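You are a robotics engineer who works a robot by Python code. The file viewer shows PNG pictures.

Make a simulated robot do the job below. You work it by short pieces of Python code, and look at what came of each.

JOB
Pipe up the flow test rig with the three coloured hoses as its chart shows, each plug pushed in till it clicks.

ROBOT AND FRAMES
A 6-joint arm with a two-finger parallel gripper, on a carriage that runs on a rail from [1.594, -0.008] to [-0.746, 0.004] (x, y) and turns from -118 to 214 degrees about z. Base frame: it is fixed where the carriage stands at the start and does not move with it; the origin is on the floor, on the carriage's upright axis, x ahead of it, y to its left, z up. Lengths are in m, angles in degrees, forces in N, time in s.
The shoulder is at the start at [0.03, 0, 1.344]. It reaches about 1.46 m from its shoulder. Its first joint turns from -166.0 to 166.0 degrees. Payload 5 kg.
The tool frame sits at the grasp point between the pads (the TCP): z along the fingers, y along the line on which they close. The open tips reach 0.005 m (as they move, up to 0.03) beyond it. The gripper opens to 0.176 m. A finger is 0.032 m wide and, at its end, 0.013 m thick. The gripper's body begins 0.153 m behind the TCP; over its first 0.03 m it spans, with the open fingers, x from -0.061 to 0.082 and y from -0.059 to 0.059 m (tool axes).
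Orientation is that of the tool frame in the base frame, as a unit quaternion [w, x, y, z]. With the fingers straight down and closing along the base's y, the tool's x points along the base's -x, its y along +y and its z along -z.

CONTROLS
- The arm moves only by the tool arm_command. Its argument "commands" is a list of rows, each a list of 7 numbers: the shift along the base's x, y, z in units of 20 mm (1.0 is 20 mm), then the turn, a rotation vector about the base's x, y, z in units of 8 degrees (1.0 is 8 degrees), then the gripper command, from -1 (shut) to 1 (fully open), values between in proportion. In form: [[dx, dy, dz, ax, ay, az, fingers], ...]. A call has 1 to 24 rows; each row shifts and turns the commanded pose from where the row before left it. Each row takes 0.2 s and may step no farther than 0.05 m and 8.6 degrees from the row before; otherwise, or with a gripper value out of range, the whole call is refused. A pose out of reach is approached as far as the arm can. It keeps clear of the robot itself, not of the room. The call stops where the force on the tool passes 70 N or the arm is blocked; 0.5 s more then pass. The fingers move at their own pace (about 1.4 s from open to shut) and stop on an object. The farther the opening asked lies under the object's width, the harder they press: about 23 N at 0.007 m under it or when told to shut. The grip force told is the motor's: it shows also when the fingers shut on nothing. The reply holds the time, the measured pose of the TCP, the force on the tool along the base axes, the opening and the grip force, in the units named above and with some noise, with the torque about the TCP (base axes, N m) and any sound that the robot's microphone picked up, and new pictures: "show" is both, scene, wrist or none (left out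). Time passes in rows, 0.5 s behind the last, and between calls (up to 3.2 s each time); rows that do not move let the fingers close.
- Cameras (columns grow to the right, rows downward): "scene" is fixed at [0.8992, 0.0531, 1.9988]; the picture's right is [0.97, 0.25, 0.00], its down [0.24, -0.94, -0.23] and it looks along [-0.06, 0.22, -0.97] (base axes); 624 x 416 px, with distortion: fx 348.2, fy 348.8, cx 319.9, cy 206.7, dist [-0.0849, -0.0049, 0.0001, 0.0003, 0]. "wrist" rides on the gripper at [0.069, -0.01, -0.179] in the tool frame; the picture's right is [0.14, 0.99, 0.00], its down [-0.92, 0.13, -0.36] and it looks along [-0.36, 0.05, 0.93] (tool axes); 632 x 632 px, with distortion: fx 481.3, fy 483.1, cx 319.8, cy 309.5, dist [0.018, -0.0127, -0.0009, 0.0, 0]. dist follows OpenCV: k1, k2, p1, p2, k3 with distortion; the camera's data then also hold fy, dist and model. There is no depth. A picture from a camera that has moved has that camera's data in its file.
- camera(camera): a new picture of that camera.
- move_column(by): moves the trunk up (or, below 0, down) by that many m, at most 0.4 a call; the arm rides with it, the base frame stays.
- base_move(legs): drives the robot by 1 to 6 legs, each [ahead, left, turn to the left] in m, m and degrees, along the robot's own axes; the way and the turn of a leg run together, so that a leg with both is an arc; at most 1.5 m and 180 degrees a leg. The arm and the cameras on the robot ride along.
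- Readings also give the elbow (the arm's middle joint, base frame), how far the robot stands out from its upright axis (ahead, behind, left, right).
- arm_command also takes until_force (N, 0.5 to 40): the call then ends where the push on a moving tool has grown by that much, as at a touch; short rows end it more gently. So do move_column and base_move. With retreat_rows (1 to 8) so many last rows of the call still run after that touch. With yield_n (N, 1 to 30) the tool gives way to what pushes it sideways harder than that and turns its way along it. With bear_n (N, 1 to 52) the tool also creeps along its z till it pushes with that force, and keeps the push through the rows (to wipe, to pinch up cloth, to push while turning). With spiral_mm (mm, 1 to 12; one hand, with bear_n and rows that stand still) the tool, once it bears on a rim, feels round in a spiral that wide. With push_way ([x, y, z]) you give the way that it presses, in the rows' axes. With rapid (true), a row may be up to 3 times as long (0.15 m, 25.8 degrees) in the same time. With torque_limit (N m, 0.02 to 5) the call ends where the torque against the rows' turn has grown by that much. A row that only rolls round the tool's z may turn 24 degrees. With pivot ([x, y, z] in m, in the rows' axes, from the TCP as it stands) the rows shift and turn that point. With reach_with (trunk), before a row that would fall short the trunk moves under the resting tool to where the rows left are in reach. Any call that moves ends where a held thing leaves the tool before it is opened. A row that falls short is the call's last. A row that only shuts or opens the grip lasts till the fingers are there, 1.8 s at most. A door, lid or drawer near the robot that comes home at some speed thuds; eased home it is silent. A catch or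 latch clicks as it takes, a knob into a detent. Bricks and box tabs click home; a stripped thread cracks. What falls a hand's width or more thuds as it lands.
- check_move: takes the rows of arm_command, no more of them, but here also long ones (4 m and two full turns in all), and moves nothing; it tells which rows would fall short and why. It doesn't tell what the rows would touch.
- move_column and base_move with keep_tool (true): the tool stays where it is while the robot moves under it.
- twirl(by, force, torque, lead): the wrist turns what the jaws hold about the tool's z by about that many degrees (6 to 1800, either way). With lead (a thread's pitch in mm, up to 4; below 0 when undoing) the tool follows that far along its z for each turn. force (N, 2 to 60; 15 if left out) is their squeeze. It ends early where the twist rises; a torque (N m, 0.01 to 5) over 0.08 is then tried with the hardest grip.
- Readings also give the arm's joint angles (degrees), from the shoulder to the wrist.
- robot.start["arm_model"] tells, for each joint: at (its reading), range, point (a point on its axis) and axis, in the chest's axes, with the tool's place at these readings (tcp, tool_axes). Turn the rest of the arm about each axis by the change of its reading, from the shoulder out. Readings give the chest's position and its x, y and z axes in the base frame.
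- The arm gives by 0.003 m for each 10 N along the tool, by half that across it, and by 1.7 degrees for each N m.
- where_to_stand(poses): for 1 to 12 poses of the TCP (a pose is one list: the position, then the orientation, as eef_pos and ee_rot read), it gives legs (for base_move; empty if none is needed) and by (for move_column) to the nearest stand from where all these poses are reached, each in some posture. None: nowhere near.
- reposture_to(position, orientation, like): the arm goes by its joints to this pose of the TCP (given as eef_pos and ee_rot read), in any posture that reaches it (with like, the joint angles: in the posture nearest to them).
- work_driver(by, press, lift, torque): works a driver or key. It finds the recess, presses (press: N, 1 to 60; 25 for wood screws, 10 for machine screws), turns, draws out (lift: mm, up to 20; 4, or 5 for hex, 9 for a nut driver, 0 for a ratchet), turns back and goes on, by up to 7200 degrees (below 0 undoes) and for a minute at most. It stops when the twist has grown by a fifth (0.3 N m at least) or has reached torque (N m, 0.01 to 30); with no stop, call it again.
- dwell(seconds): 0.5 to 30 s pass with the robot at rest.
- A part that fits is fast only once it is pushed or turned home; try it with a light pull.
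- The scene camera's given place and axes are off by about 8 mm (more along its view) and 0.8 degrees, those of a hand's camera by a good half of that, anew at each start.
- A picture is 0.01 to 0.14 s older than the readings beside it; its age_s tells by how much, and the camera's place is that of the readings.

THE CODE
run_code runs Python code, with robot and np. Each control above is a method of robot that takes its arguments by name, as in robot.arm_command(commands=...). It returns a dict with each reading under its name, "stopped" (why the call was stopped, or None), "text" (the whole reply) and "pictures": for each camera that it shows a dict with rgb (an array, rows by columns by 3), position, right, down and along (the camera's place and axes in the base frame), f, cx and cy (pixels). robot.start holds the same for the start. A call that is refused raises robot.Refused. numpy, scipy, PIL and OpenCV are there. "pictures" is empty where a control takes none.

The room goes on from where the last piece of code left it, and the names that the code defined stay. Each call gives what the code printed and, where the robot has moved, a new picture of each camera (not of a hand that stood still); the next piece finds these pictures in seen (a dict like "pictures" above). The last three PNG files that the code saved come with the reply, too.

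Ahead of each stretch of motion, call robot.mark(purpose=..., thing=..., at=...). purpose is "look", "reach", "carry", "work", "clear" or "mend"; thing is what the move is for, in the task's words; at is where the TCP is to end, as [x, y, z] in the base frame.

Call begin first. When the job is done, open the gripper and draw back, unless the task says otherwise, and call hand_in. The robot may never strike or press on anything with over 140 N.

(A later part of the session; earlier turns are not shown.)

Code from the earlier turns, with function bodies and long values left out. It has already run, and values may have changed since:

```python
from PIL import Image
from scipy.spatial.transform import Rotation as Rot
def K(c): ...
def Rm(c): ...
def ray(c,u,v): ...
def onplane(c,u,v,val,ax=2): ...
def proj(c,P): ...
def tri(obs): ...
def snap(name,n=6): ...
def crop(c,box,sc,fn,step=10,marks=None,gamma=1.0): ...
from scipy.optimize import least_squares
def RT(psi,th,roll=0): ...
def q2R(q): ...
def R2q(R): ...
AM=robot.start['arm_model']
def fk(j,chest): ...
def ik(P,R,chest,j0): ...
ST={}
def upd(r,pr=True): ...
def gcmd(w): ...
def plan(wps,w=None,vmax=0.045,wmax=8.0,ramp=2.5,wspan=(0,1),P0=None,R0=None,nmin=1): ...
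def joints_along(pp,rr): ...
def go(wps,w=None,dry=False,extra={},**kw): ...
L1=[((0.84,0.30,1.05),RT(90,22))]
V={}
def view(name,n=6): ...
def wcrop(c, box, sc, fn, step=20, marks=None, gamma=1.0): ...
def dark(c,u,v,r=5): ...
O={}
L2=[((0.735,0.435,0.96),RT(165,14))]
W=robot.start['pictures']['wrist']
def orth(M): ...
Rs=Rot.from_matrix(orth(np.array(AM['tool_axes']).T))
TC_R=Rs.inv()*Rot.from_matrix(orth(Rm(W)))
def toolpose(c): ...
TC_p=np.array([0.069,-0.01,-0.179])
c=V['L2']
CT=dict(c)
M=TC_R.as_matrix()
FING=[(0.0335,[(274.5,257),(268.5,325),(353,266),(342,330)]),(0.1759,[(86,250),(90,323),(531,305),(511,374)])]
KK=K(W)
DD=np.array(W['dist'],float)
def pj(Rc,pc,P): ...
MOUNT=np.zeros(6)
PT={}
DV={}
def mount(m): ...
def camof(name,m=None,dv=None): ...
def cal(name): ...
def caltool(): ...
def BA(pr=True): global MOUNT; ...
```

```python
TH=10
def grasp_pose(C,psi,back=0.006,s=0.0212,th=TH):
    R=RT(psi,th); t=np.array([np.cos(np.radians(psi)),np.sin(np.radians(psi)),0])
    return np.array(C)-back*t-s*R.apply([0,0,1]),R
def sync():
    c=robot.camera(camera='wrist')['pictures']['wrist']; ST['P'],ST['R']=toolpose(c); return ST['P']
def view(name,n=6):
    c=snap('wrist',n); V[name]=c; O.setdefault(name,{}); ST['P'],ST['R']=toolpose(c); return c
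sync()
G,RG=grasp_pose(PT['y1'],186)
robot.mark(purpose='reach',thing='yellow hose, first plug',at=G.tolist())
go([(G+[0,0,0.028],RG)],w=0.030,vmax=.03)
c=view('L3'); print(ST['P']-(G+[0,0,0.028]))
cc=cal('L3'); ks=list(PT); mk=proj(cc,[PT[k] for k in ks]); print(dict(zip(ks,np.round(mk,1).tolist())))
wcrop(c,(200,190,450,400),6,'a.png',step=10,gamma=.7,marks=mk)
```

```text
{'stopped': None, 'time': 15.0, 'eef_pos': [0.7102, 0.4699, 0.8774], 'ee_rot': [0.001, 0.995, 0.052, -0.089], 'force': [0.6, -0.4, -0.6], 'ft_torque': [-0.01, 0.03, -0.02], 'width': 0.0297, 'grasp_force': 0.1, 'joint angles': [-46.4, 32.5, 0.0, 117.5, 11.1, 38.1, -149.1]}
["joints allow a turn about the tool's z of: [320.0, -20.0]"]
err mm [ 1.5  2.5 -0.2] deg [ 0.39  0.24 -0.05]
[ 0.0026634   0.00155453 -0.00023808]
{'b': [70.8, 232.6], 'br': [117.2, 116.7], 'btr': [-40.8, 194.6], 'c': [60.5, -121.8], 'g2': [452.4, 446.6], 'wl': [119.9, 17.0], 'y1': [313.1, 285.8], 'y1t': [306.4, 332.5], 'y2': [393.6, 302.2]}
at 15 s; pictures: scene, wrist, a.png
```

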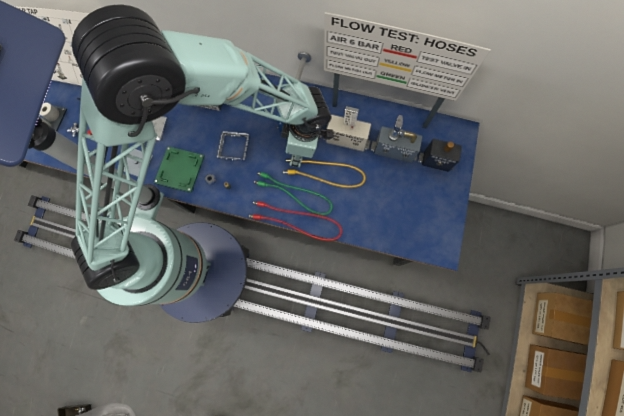

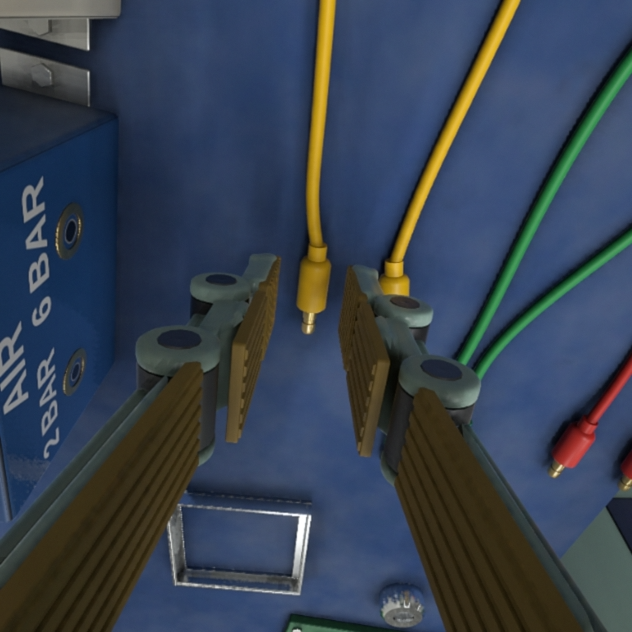

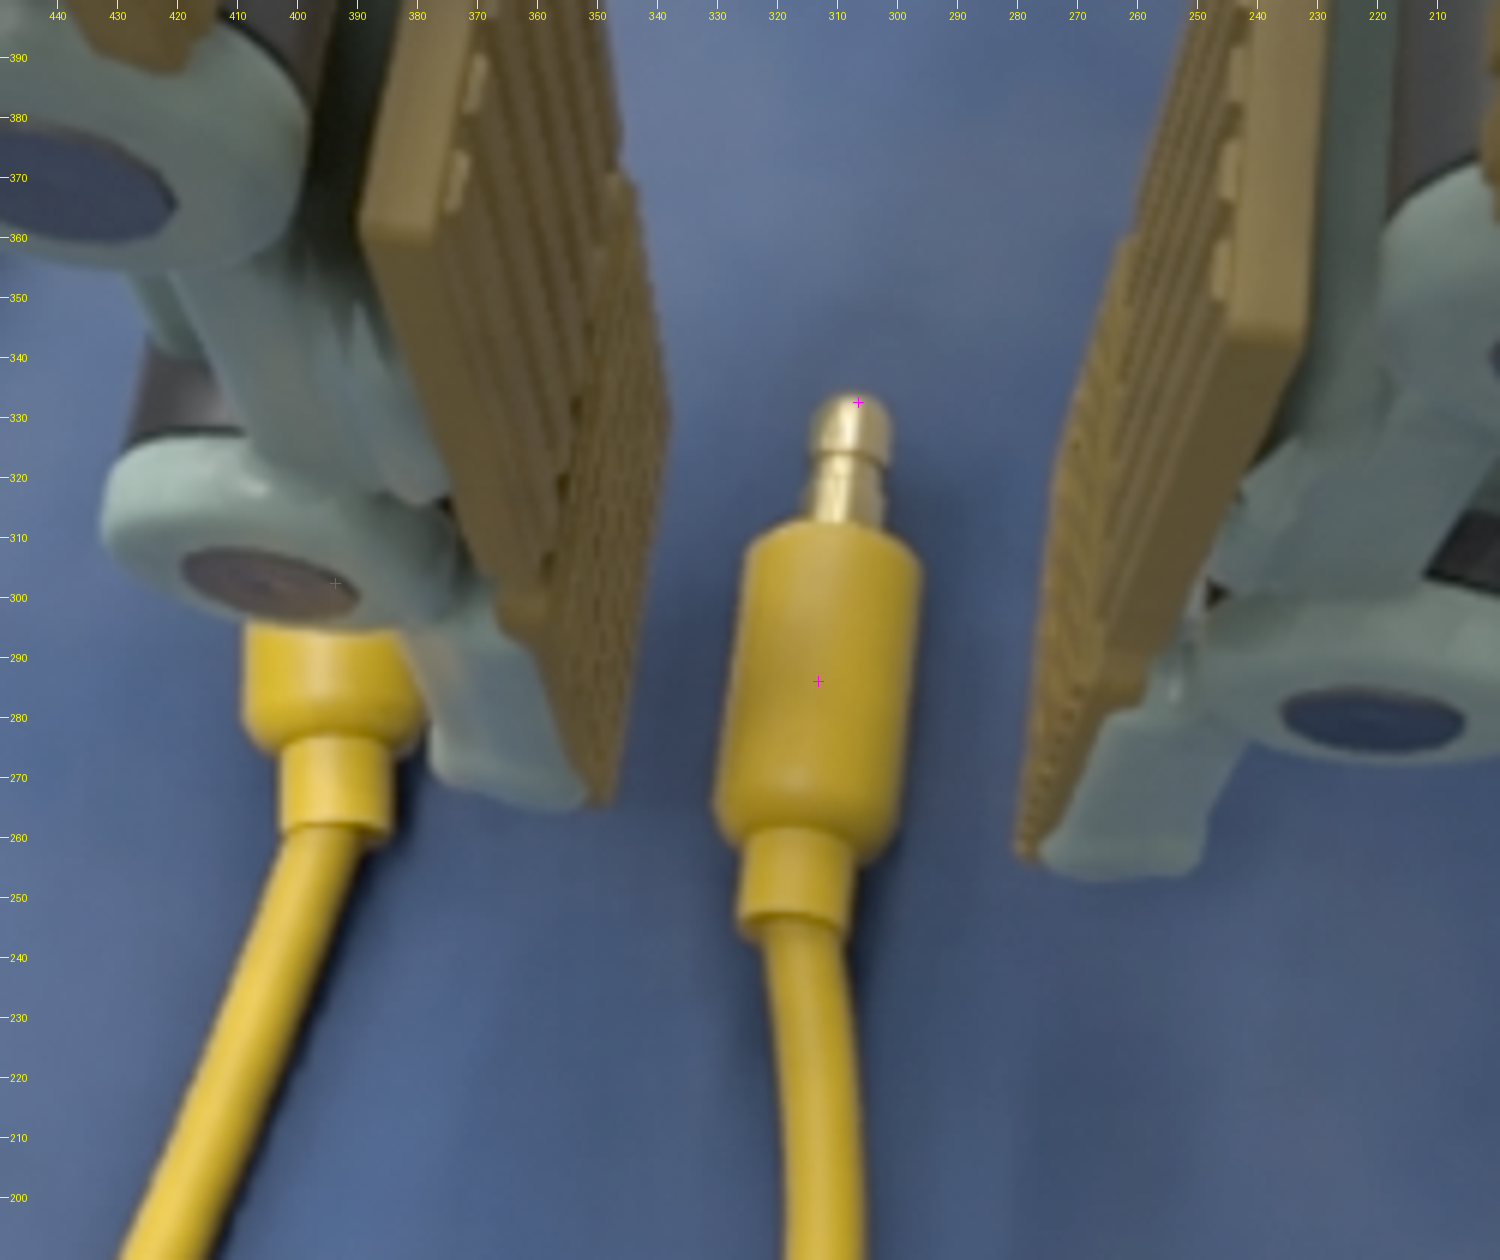

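```python
c=V['L3']
O['L3']=dict(b=dark(c,70.8,232.6,10),a=dark(c,75,372,10),y1=(313.5,285.0),y1t=(307.4,333))
print(O['L3'])
FING.append((0.0297,[(280.5,257.5),(274,323),(347.7,265.5),(338,330)]))
wcrop(c,(20,0,160,420),4,'a.png',step=10,gamma=.7,marks=[O['L3']['a'],O['L3']['b']])
BA()
print({k:np.round(v[:3]*1e3,1) for k,v in DV.items()})
for u,v in [(307.4,333),(310.8,306),(316,264),(317.3,246)]: print(np.round(onplane(cal('L3'),u,v,PT['y1'][2]),4))
print('dia',30/482*np.dot(PT['y1']-cal('L3')['position'],cal('L3')['along']))
j=ST['r']['joint angles']; p,R,_=fk(j,np.array(ST['r']['chest position'])); print(p,ST['r']['chest position'],ST['r']['robot x, y, heading'],ST['P'])
```

```text
{'b': (70.12282365109465, 231.15867953801072), 'a': (78.67964174991391, 375.87082328625564), 'y1': (313.5, 285.0), 'y1t': (307.4, 333)}
L1 {'a': [0.2, 0.3], 'b': [-0.2, -0.2], 'br': [0.5, 0.2], 'btr': [0.1, 0.1], 'c': [0.1, 0.0], 'g2': [-0.5, -0.4], 'wl': [-0.0, -0.0], 'y1': [-0.5, -0.3], 'y1t': [0.0, 0.2], 'y2': [0.0, 0.0]}
L2 {'b': [-0.1, -0.0], 'br': [-0.0, -0.3], 'btr': [0.0, -0.1], 'c': [-0.0, -0.0], 'g2': [-0.1, 0.6], 'wl': [0.0, 0.0], 'y1': [-0.0, 0.2], 'y1t': [0.3, 0.1], 'y2': [0.0, -0.0]}
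L3 {'a': [0.1, -0.1], 'b': [-0.0, 0.1], 'y1': [-0.0, 0.2], 'y1t': [-0.1, -0.2]}
fing 0.0335 0.0249 [[1.3, 0.0], [0.8, -1.8], [-0.5, 0.6], [0.1, 1.8]]
fing 0.1759 0.0034 [[-1.0, -1.5], [-1.2, 0.3], [1.3, -1.3], [-0.1, -1.7]]
fing 0.0297 0.0259 [[-0.2, -0.6], [-0.4, -0.2], [0.4, -0.1], [-0.1, 0.4]]
mount mm [3.6 4.7 2.3] deg [-0.15 -0.16  0.52] sd [1.  0.8 3.2] [0.18 0.2  0.25] hw 0.015585726854750256 1.583759125694628e-06
a [0.6541 0.5605 0.8745] [1.5 0.9 3.4]
b [0.7222 0.5631 0.8716] [1.4 1.1 3.6]
br [0.7557 0.5638 0.8253] [1.5 2.1 4.6]
btr [0.7557 0.5633 0.9265] [1.6 2.2 4. ]
c [0.8258 0.5617 0.8724] [1.2 1.7 4. ]
g2 [0.6125 0.3594 0.8304] [1.4 0.9 3.4]
wl [0.7925 0.5636 0.8241] [1.3 2.2 4.8]
y1 [0.6997 0.4662 0.8297] [1.1 0.6 3.5]
y1t [0.6725 0.4631 0.8314] [1.2 0.6 3.5]
y2 [0.7013 0.4253 0.8313] [1.2 0.8 3.5]
{'L1': array([ 0.1,  0. , -0. ]), 'L2': array([0.2, 0.2, 0.2]), 'L3': array([-0.3, -0.2, -0.2])}
[0.6712 0.4629 0.8297]
[0.6877 0.4648 0.8297]
[0.7112 0.4676 0.8297]
[0.7205 0.4691 0.8297]
dia 0.01478915187250495
[0.7071328  0.4725933  0.87694354] [0.2798, -0.002, 1.0659] [0.2814, -0.002, -0.4] [0.71132714 0.46893187 0.87734985]
at 15 s; pictures: a.png
```

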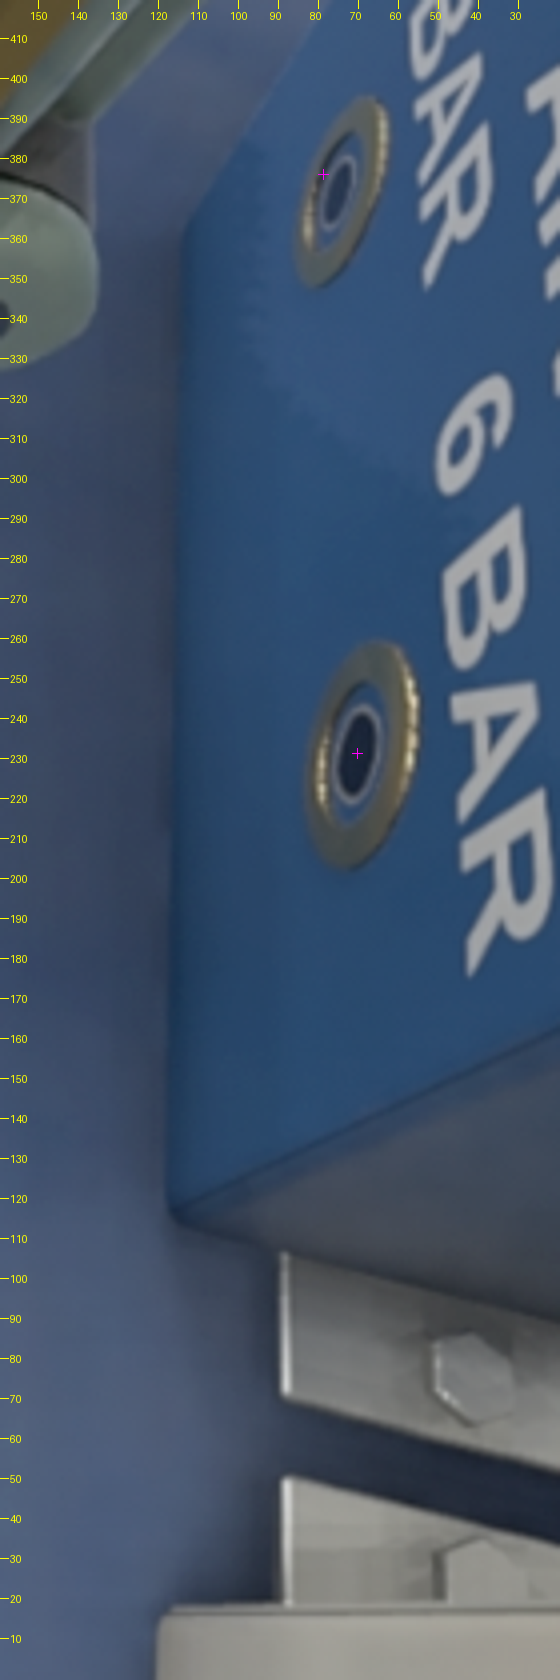

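```python
O['L3'].update(a=(75,372),br=(117.3,116.3),wl=(120,17))
BA()
G,RG=grasp_pose(PT['y1'],186.5,s=0.0215)
print(G,ST['P'])
r=go([(G,RG)],vmax=.01,ramp=1,extra=dict(until_force=4))
c=view('G1'); print((ST['P']-G)*1e3)
wcrop(c,(200,190,450,400),6,'a.png',step=10,gamma=.7,marks=proj(cal('G1'),[PT['y1'],PT['y1t']]))
```

```text
L1 {'a': [0.1, 0.1], 'b': [-0.1, -0.2], 'br': [0.5, 0.3], 'btr': [0.2, 0.2], 'c': [-0.1, -0.0], 'g2': [-0.5, -0.4], 'wl': [0.1, -0.0], 'y1': [-0.6, -0.3], 'y1t': [0.1, 0.3], 'y2': [0.0, 0.0]}
L2 {'b': [-0.2, -0.1], 'br': [0.1, -0.2], 'btr': [0.0, -0.1], 'c': [0.0, 0.0], 'g2': [-0.1, 0.6], 'wl': [0.3, 0.4], 'y1': [0.1, 0.1], 'y1t': [0.4, 0.1], 'y2': [0.0, -0.0]}
L3 {'a': [0.0, -0.1], 'b': [0.0, 0.1], 'br': [-0.0, -0.1], 'wl': [-0.1, -0.3], 'y1': [-0.1, 0.2], 'y1t': [-0.2, -0.2]}
fing 0.0335 0.025 [[1.3, -0.0], [0.7, -1.9], [-0.4, 0.7], [0.1, 1.8]]
fing 0.1759 0.0031 [[-0.7, -1.5], [-1.0, 0.4], [1.0, -0.8], [-0.4, -1.2]]
fing 0.0297 0.026 [[-0.2, -0.6], [-0.5, -0.2], [0.4, -0.0], [-0.1, 0.5]]
mount mm [3.6 4.6 1.6] deg [-0.13 -0.08  0.45] sd [1.  0.8 3.2] [0.17 0.19 0.25] hw 0.01562973587438249 7.181966104235406e-05
a [0.6516 0.5644 0.8703] [1.4 0.9 3.4]
b [0.7212 0.5645 0.8698] [1.3 1.  3.4]
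br [0.7551 0.5649 0.8235] [1.3 1.3 4.1]
btr [0.7549 0.5648 0.9251] [1.6 2.2 3.9]
c [0.8257 0.5633 0.8705] [1.1 1.6 3.9]
g2 [0.6119 0.3589 0.8295] [1.3 0.9 3.4]
wl [0.792 0.565 0.822] [1.1 1.3 4.1]
y1 [0.6993 0.4662 0.8286] [1.1 0.6 3.4]
y1t [0.6719 0.4631 0.8304] [1.2 0.6 3.4]
y2 [0.7008 0.4252 0.8302] [1.1 0.8 3.5]
[0.70894796 0.46732215 0.84979247] [0.71132714 0.46893187 0.87734985]
{'stopped': "stopped in row 4: the force on the tool changed by as much as was asked; the commanded pose now lies on the row's line, as far along as the tool got", 'time': 16.9, 'eef_pos': [0.7071, 0.4684, 0.8524], 'ee_rot': [0.006, 0.994, 0.056, -0.089], 'force': [-0.1, -0.7, 0.3], 'ft_torque': [0.03, -0.01, 0.03], 'width': 0.0297, 'grasp_force': 0.1, 'joint angles': [-46.6, 34.4, 0.0, 118.3, 11.1, 35.7, -149.6]}
["joints allow a turn about the tool's z of: [320.0, -20.0]", "stopped in row 4: the force on the tool changed by as much as was asked; the commanded pose now lies on the row's line, as far along as the tool got"]
err mm [-1.8  1.1  2.6] deg [-0.14  0.23 -0.04]
[-1.37493572 -0.91201224  1.51389617]
at 17 s; pictures: scene, wrist, a.png
```

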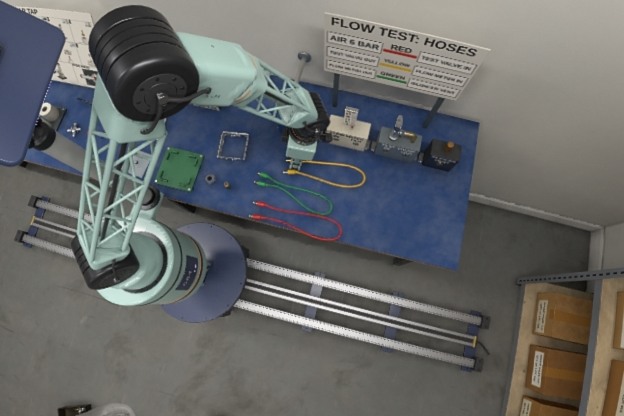

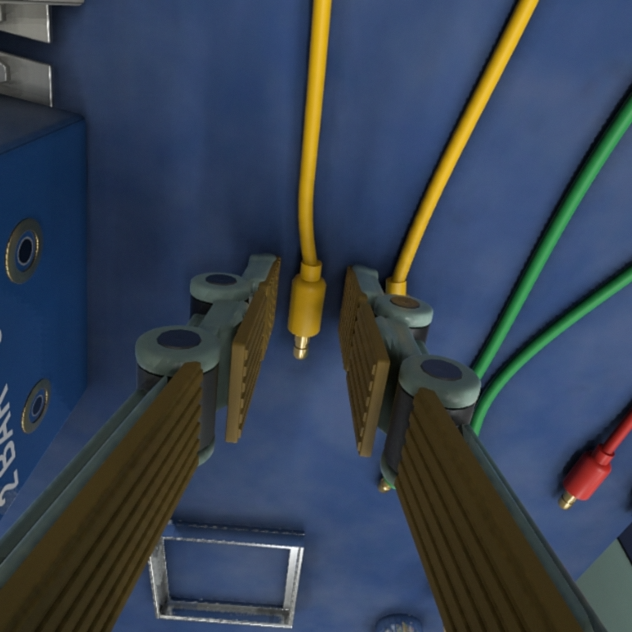

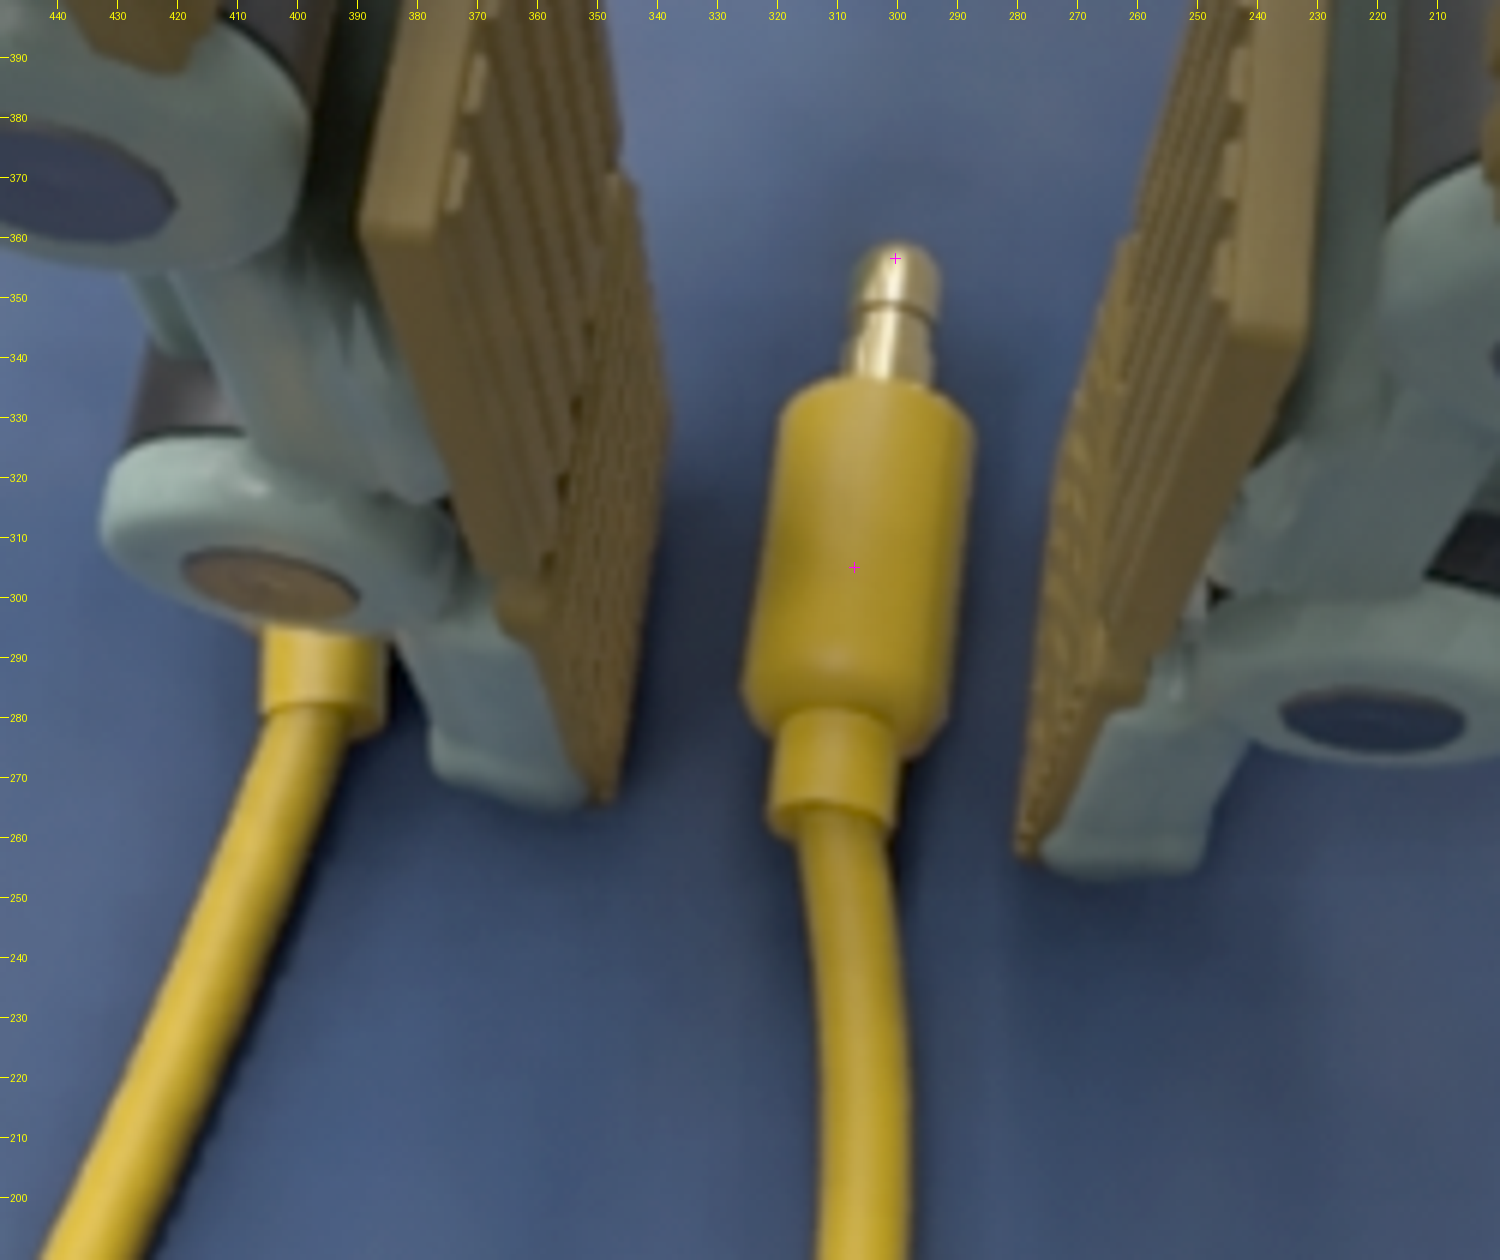

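```python
r=upd(robot.arm_command(commands=[[0,0,0.02,0,0,0,-1],[0,0,0,0,0,0,-1],[0,0,0,0,0,0,-1]])); ST['w']=0
c=view('G1c'); print(ST['P'])
wcrop(c,(230,220,400,400),7,'a.png',step=10,gamma=.7)
```

```text
{'stopped': None, 'time': 17.8, 'eef_pos': [0.7073, 0.4672, 0.8519], 'ee_rot': [0.006, 0.994, 0.056, -0.089], 'force': [-0.4, 0.2, 0.0], 'ft_torque': [-0.02, -0.01, 0.01], 'width': 0.0146, 'grasp_force': 22.3, 'joint angles': [-46.6, 34.3, 0.0, 118.4, 11.1, 35.8, -149.6]}
['mean force: [-0.04, 0.25, 0.01]', "joints allow a turn about the tool's z of: [320.0, -20.0]"]
[0.70810143 0.46522526 0.85204708]
at 18 s; pictures: scene, wrist, a.png
```

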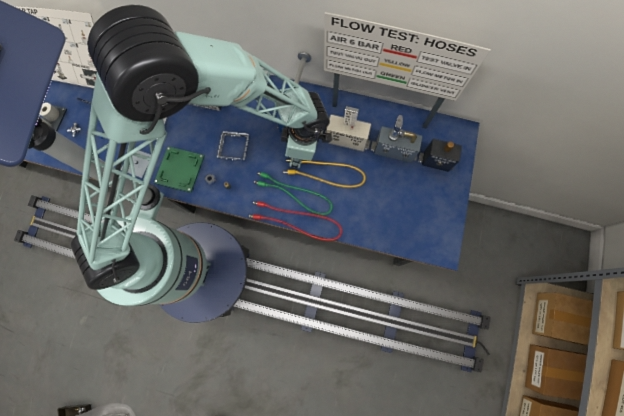

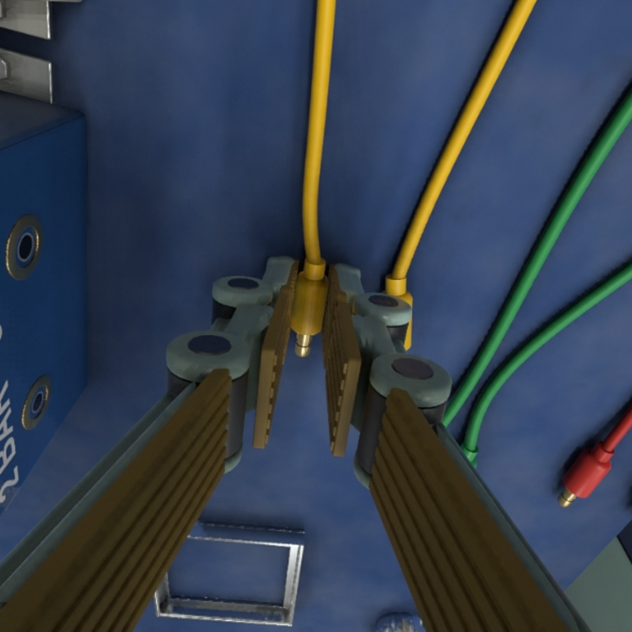

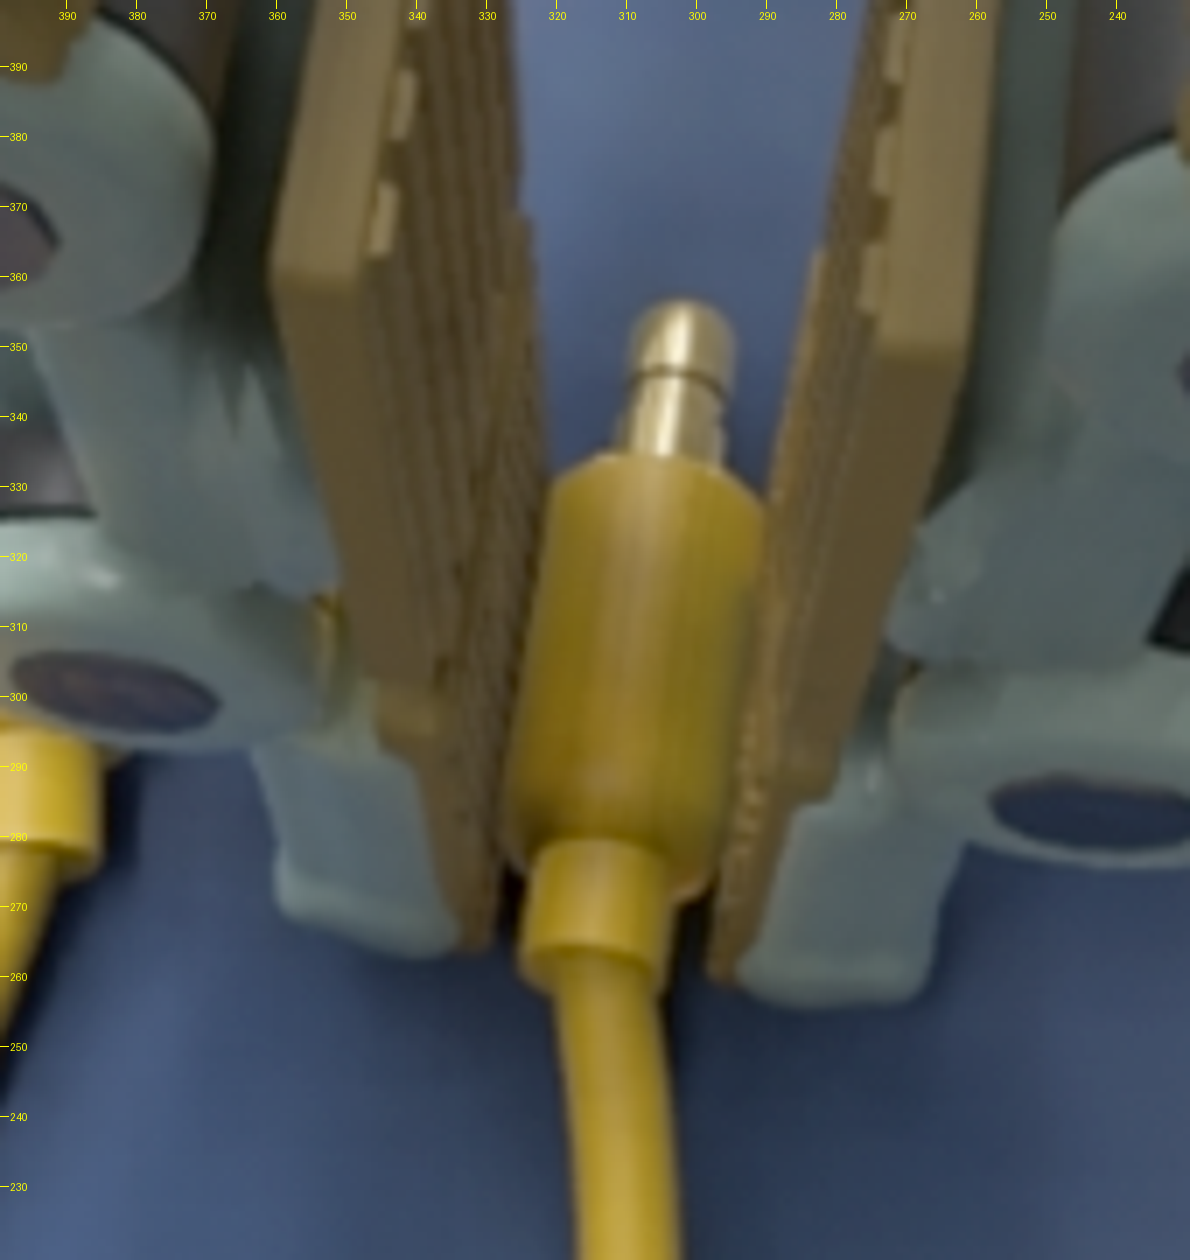

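```python
for k in 'abcdef': print(k,np.round(onplane(cal('L1'),*O['L1'][k],0.564,1),4))
cc=cal('G1c'); P,R=toolpose(V['G1c'])
for n,uv in dict(tip=(301.6,356.5),nose=(302.2,349.3),rear=(314.8,262)).items():
    print(n,np.round(R.inv().apply(onplane(cc,*uv,0.8292)-P)*1e3,1))
robot.mark(purpose='carry',thing='yellow hose plug to TEST VALVE OUT',at=[1.072,0.535,0.892])
wp=[((0.72,0.462,0.905),RT(182,10)),((0.88,0.44,0.95),RT(135,10)),((1.06,0.465,0.925),RT(92,10))]
go(wp,dry=True,vmax=.035,wmax=7)
go(wp,vmax=.035,wmax=7)
c=view('C1'); wcrop(c,(0,0,632,632),2,'a.png')
```

```text
a [0.6519 0.564  0.8705]
b [0.7213 0.564  0.8704]
c [0.8256 0.564  0.8699]
d [0.8953 0.564  0.8699]
e [0.9999 0.564  0.8696]
f [1.0699 0.564  0.8693]
tip [-32.6  -0.1  29.1]
nose [-28.4  -0.3  28.3]
rear [17.   0.1 20.2]
17 rows; jmin [ -46.   29.    0.   88.   11.   36. -150.] jmax [-29.  42.   0. 118.  14.  46. -72.] step [2. 2. 0. 3. 1. 3. 7.]
every row is in reach
{'stopped': None, 'time': 21.7, 'eef_pos': [1.0615, 0.4652, 0.9243], 'ee_rot': [-0.058, 0.716, -0.693, -0.061], 'force': [-0.3, 0.1, 0.2], 'ft_torque': [-0.01, -0.01, -0.01], 'width': 0.0146, 'grasp_force': 22.8, 'joint angles': [-29.0, 41.9, 0.0, 87.9, 12.0, 46.4, -71.2]}
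["joints allow a turn about the tool's z of: [240.0, -100.0]"]
err mm [ 1.5  0.2 -0.7] deg [-0.35  0.07 -0.12]
at 22 s; pictures: scene, wrist, a.png
```

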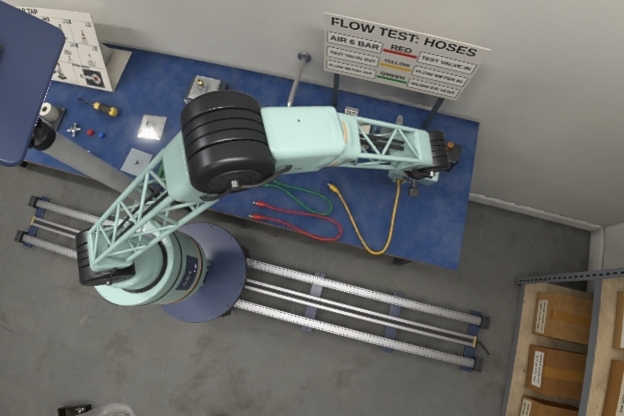

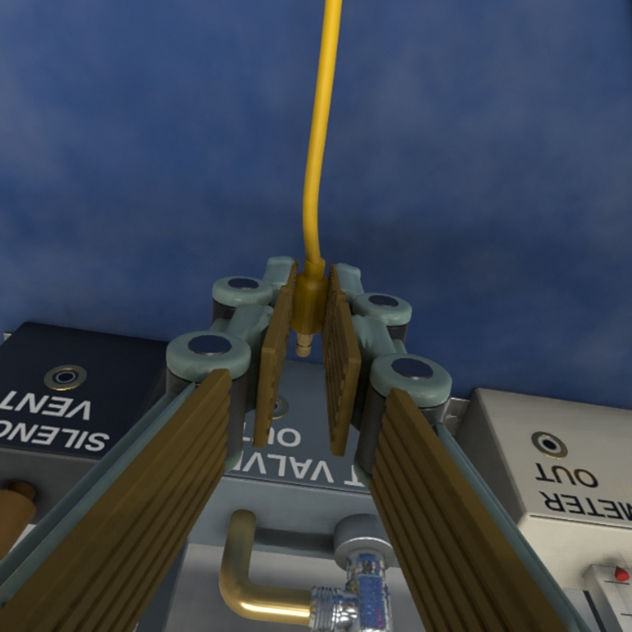

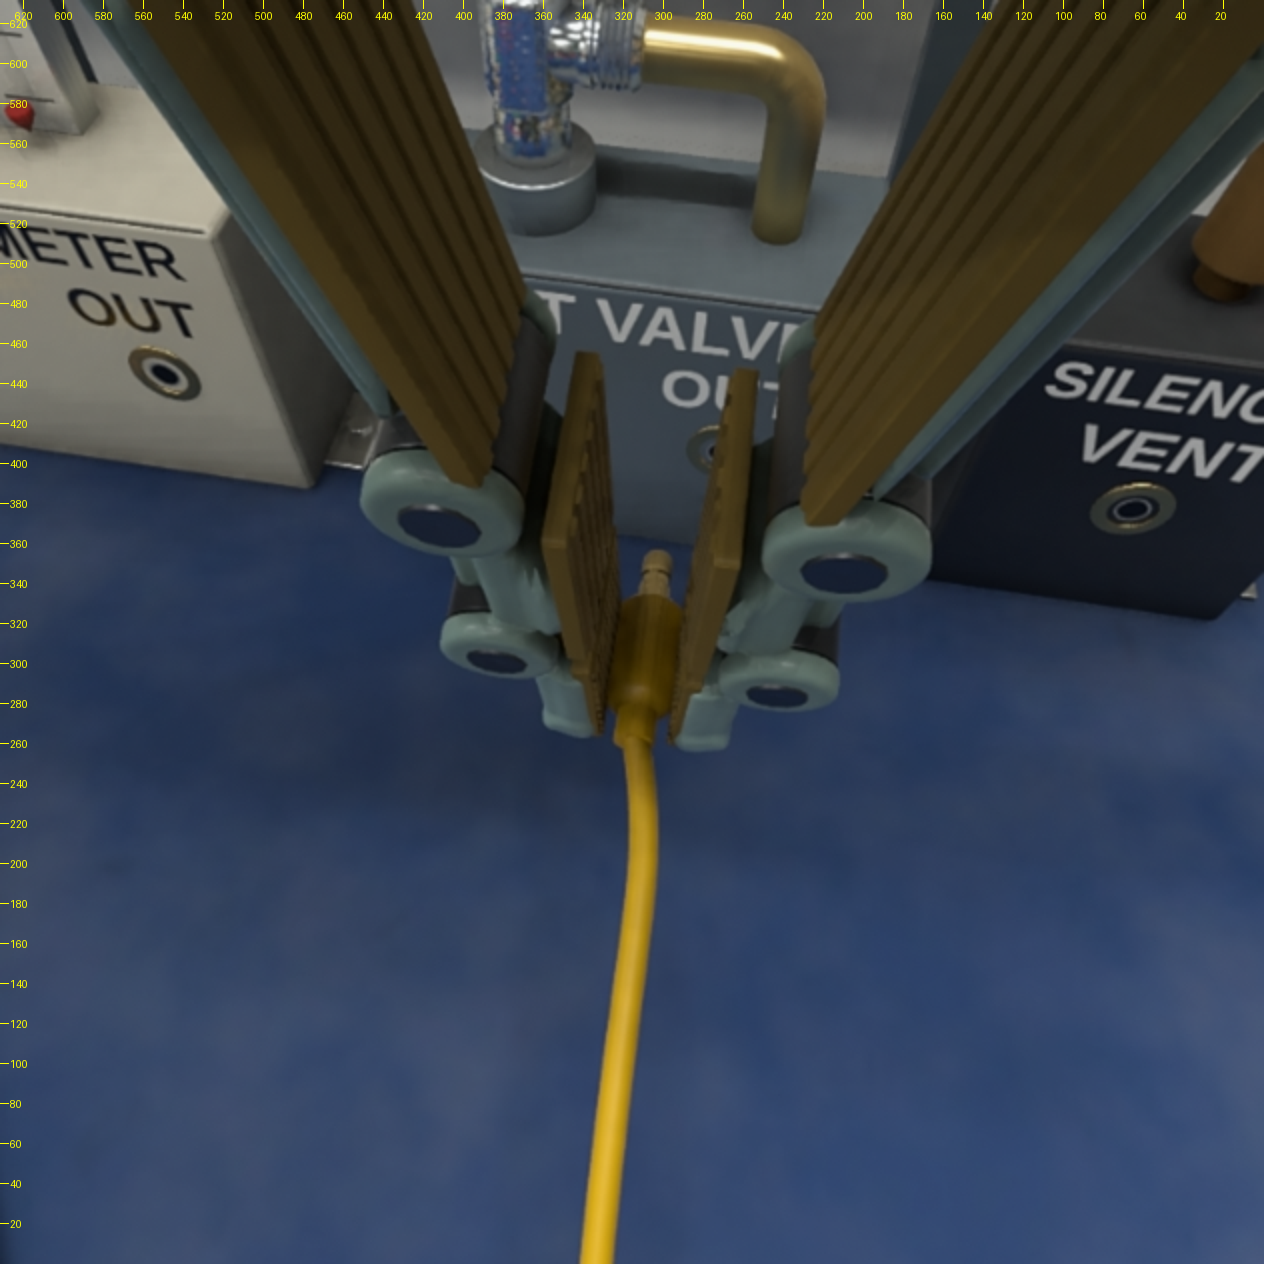

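```python
c=V['C1']
O['C1']=dict(d=dark(c,549,444.5,9),g=dark(c,66,377,9),wr=(475.5,387.5))
O['G1']=dict(b=dark(V['G1'],24.5,251,11))
print(O['C1'],O['G1'])
BA()
cc=cal('C1')
F=onplane(cal('L1'),*O['L1']['f'],PT['d'][1],1); Gs=onplane(cc,*O['C1']['g'],PT['d'][1],1); print(F,Gs)
a=wcrop(c,(250,300,350,440),7,None,step=10,gamma=.6,marks=proj(cc,[F]))
b=wcrop(c,(30,330,110,420),7,None,step=10,gamma=.6,marks=[O['C1']['g']])
d=wcrop(c,(460,370,580,470),7,None,step=10,gamma=.8,marks=[O['C1']['d'],O['C1']['wr']])
def side(ims,fn):
    im=Image.new('RGB',(sum(i.width for i in ims),max(i.height for i in ims)));x=0
    for i in ims: im.paste(i,(x,0));x+=i.width
    im.save(fn)
side([d,a,b],'a.png')
```

```text
{'d': (548.9965240641711, 444.1908288770053), 'g': (65.17772008496577, 376.6023129572811), 'wr': (475.5, 387.5)} {'b': (24.90712444771723, 250.65146354933725)}
L1 {'a': [0.1, 0.1], 'b': [-0.1, -0.1], 'br': [0.5, 0.3], 'btr': [0.2, 0.2], 'c': [-0.1, -0.0], 'd': [-0.0, -0.0], 'g2': [-0.5, -0.4], 'wl': [0.1, -0.0], 'wr': [-0.0, -0.1], 'y1': [-0.6, -0.3], 'y1t': [0.1, 0.3], 'y2': [0.0, 0.0]}
L2 {'b': [-0.2, -0.1], 'br': [0.1, -0.1], 'btr': [0.0, -0.1], 'c': [0.0, 0.0], 'g2': [-0.1, 0.6], 'wl': [0.3, 0.4], 'y1': [0.1, 0.1], 'y1t': [0.4, 0.1], 'y2': [0.0, -0.0]}
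L3 {'a': [0.0, -0.1], 'b': [0.0, 0.2], 'br': [-0.0, -0.1], 'wl': [-0.1, -0.3], 'y1': [-0.1, 0.2], 'y1t': [-0.2, -0.2]}
G1 {'b': [-0.0, -0.0]}
C1 {'d': [0.0, 0.0], 'wr': [0.0, 0.1]}
fing 0.0335 0.0247 [[1.2, -0.0], [0.7, -1.8], [-0.5, 0.6], [0.1, 1.8]]
fing 0.1759 0.0028 [[-0.8, -1.4], [-1.0, 0.6], [1.0, -0.9], [-0.4, -1.3]]
fing 0.0297 0.0257 [[-0.2, -0.6], [-0.5, -0.2], [0.4, -0.0], [-0.1, 0.4]]
mount mm [3.7 4.6 1.3] deg [-0.15 -0.09  0.48] sd [1.  0.8 3.1] [0.16 0.17 0.19] hw 0.015634594598368343 7.740315587887275e-05
a [0.6517 0.5644 0.8707] [1.4 0.8 3.3]
b [0.7212 0.5644 0.8701] [1.3 1.  3.4]
br [0.7552 0.5648 0.8238] [1.2 1.3 4. ]
btr [0.7549 0.5647 0.9254] [1.6 2.2 3.8]
c [0.8257 0.5631 0.8708] [1.1 1.6 3.8]
d [0.8956 0.5661 0.8683] [1.1 1.5 3.7]
g2 [0.6119 0.3589 0.8299] [1.3 0.9 3.3]
wl [0.7921 0.5648 0.8223] [1.1 1.3 4. ]
wr [0.9302 0.5669 0.8205] [1.3 2.  4.2]
y1 [0.6993 0.4661 0.829 ] [1.1 0.5 3.3]
y1t [0.6719 0.4631 0.8308] [1.2 0.6 3.3]
y2 [0.7008 0.4251 0.8305] [1.1 0.8 3.4]
[1.07125926 0.56614521 0.86757218] [1.19351212 0.56614521 0.86683615]
at 22 s; pictures: none, as the robot has not moved
```

View /workdir/runs/start0/a.png

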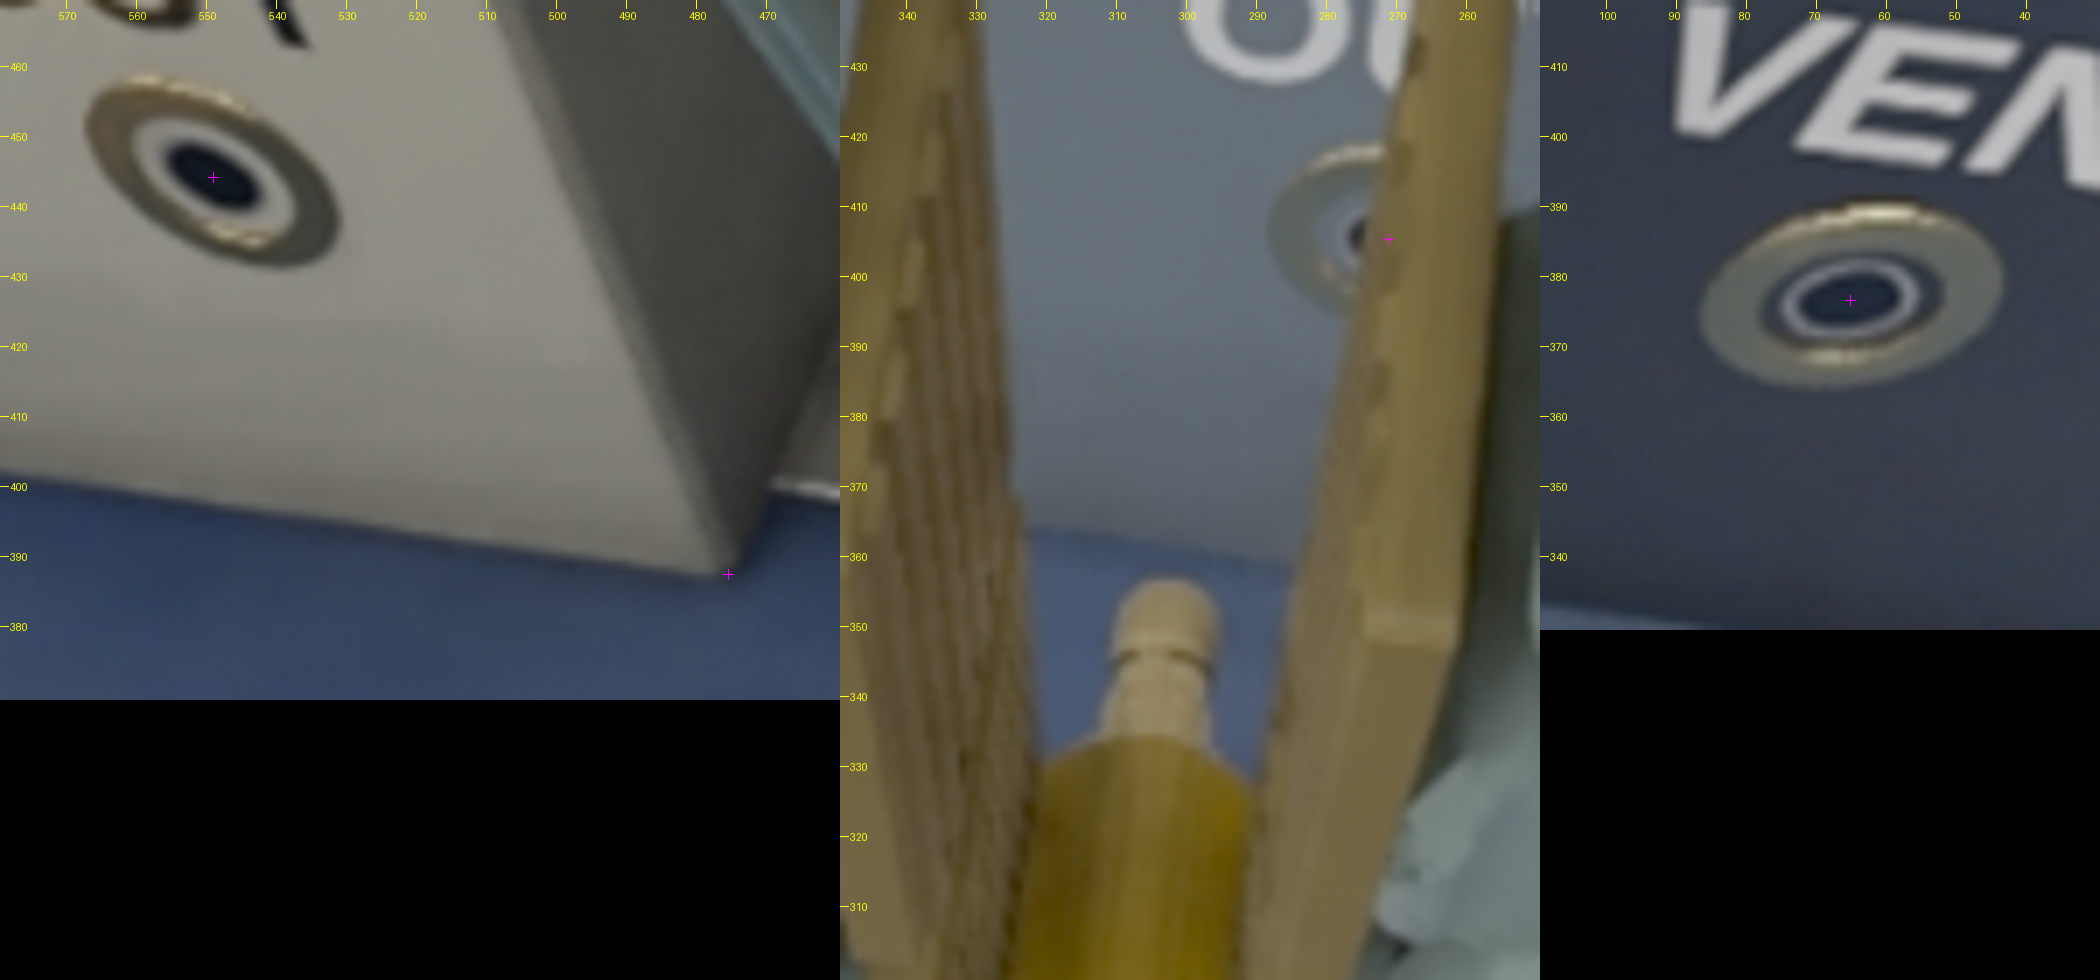

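```python
TIP=np.array([-32.6,0.1,29.1])/1e3
RI=RT(90.3,10); AX=np.array([np.cos(np.radians(90.3)),np.sin(np.radians(90.3)),0])
F=np.array([1.0708,0.566,0.868])
Pp=F-0.012*AX-RI.apply(TIP); print(Pp)
go([(Pp,RI)],vmax=.02,ramp=2)
c=view('I1'); print((ST['P']-Pp)*1e3)
cc=cal('I1'); tipw=ST['P']+ST['R'].apply(TIP); print('tip',tipw)
wcrop(c,(240,290,360,440),8,'a.png',step=10,gamma=.6,marks=proj(cc,[F,tipw]))
```

```text
[1.07115739 0.5168433  0.89099698]
{'stopped': None, 'time': 23.3, 'eef_pos': [1.0692, 0.5172, 0.8909], 'ee_rot': [-0.065, 0.704, -0.704, -0.063], 'force': [-0.7, 0.0, -0.6], 'ft_torque': [0.03, 0.01, -0.03], 'width': 0.0146, 'grasp_force': 22.3, 'joint angles': [-31.6, 45.8, 0.0, 84.3, 12.5, 44.9, -67.3]}
["joints allow a turn about the tool's z of: [240.0, -100.0]"]
err mm [-2.   0.4 -0.1] deg [ 0.39 -0.16 -0.31]
[-3.22159787  0.76174383 -1.2601653 ]
tip [1.06779149 0.55491638 0.86698986]
at 23 s; pictures: scene, wrist, a.png
```

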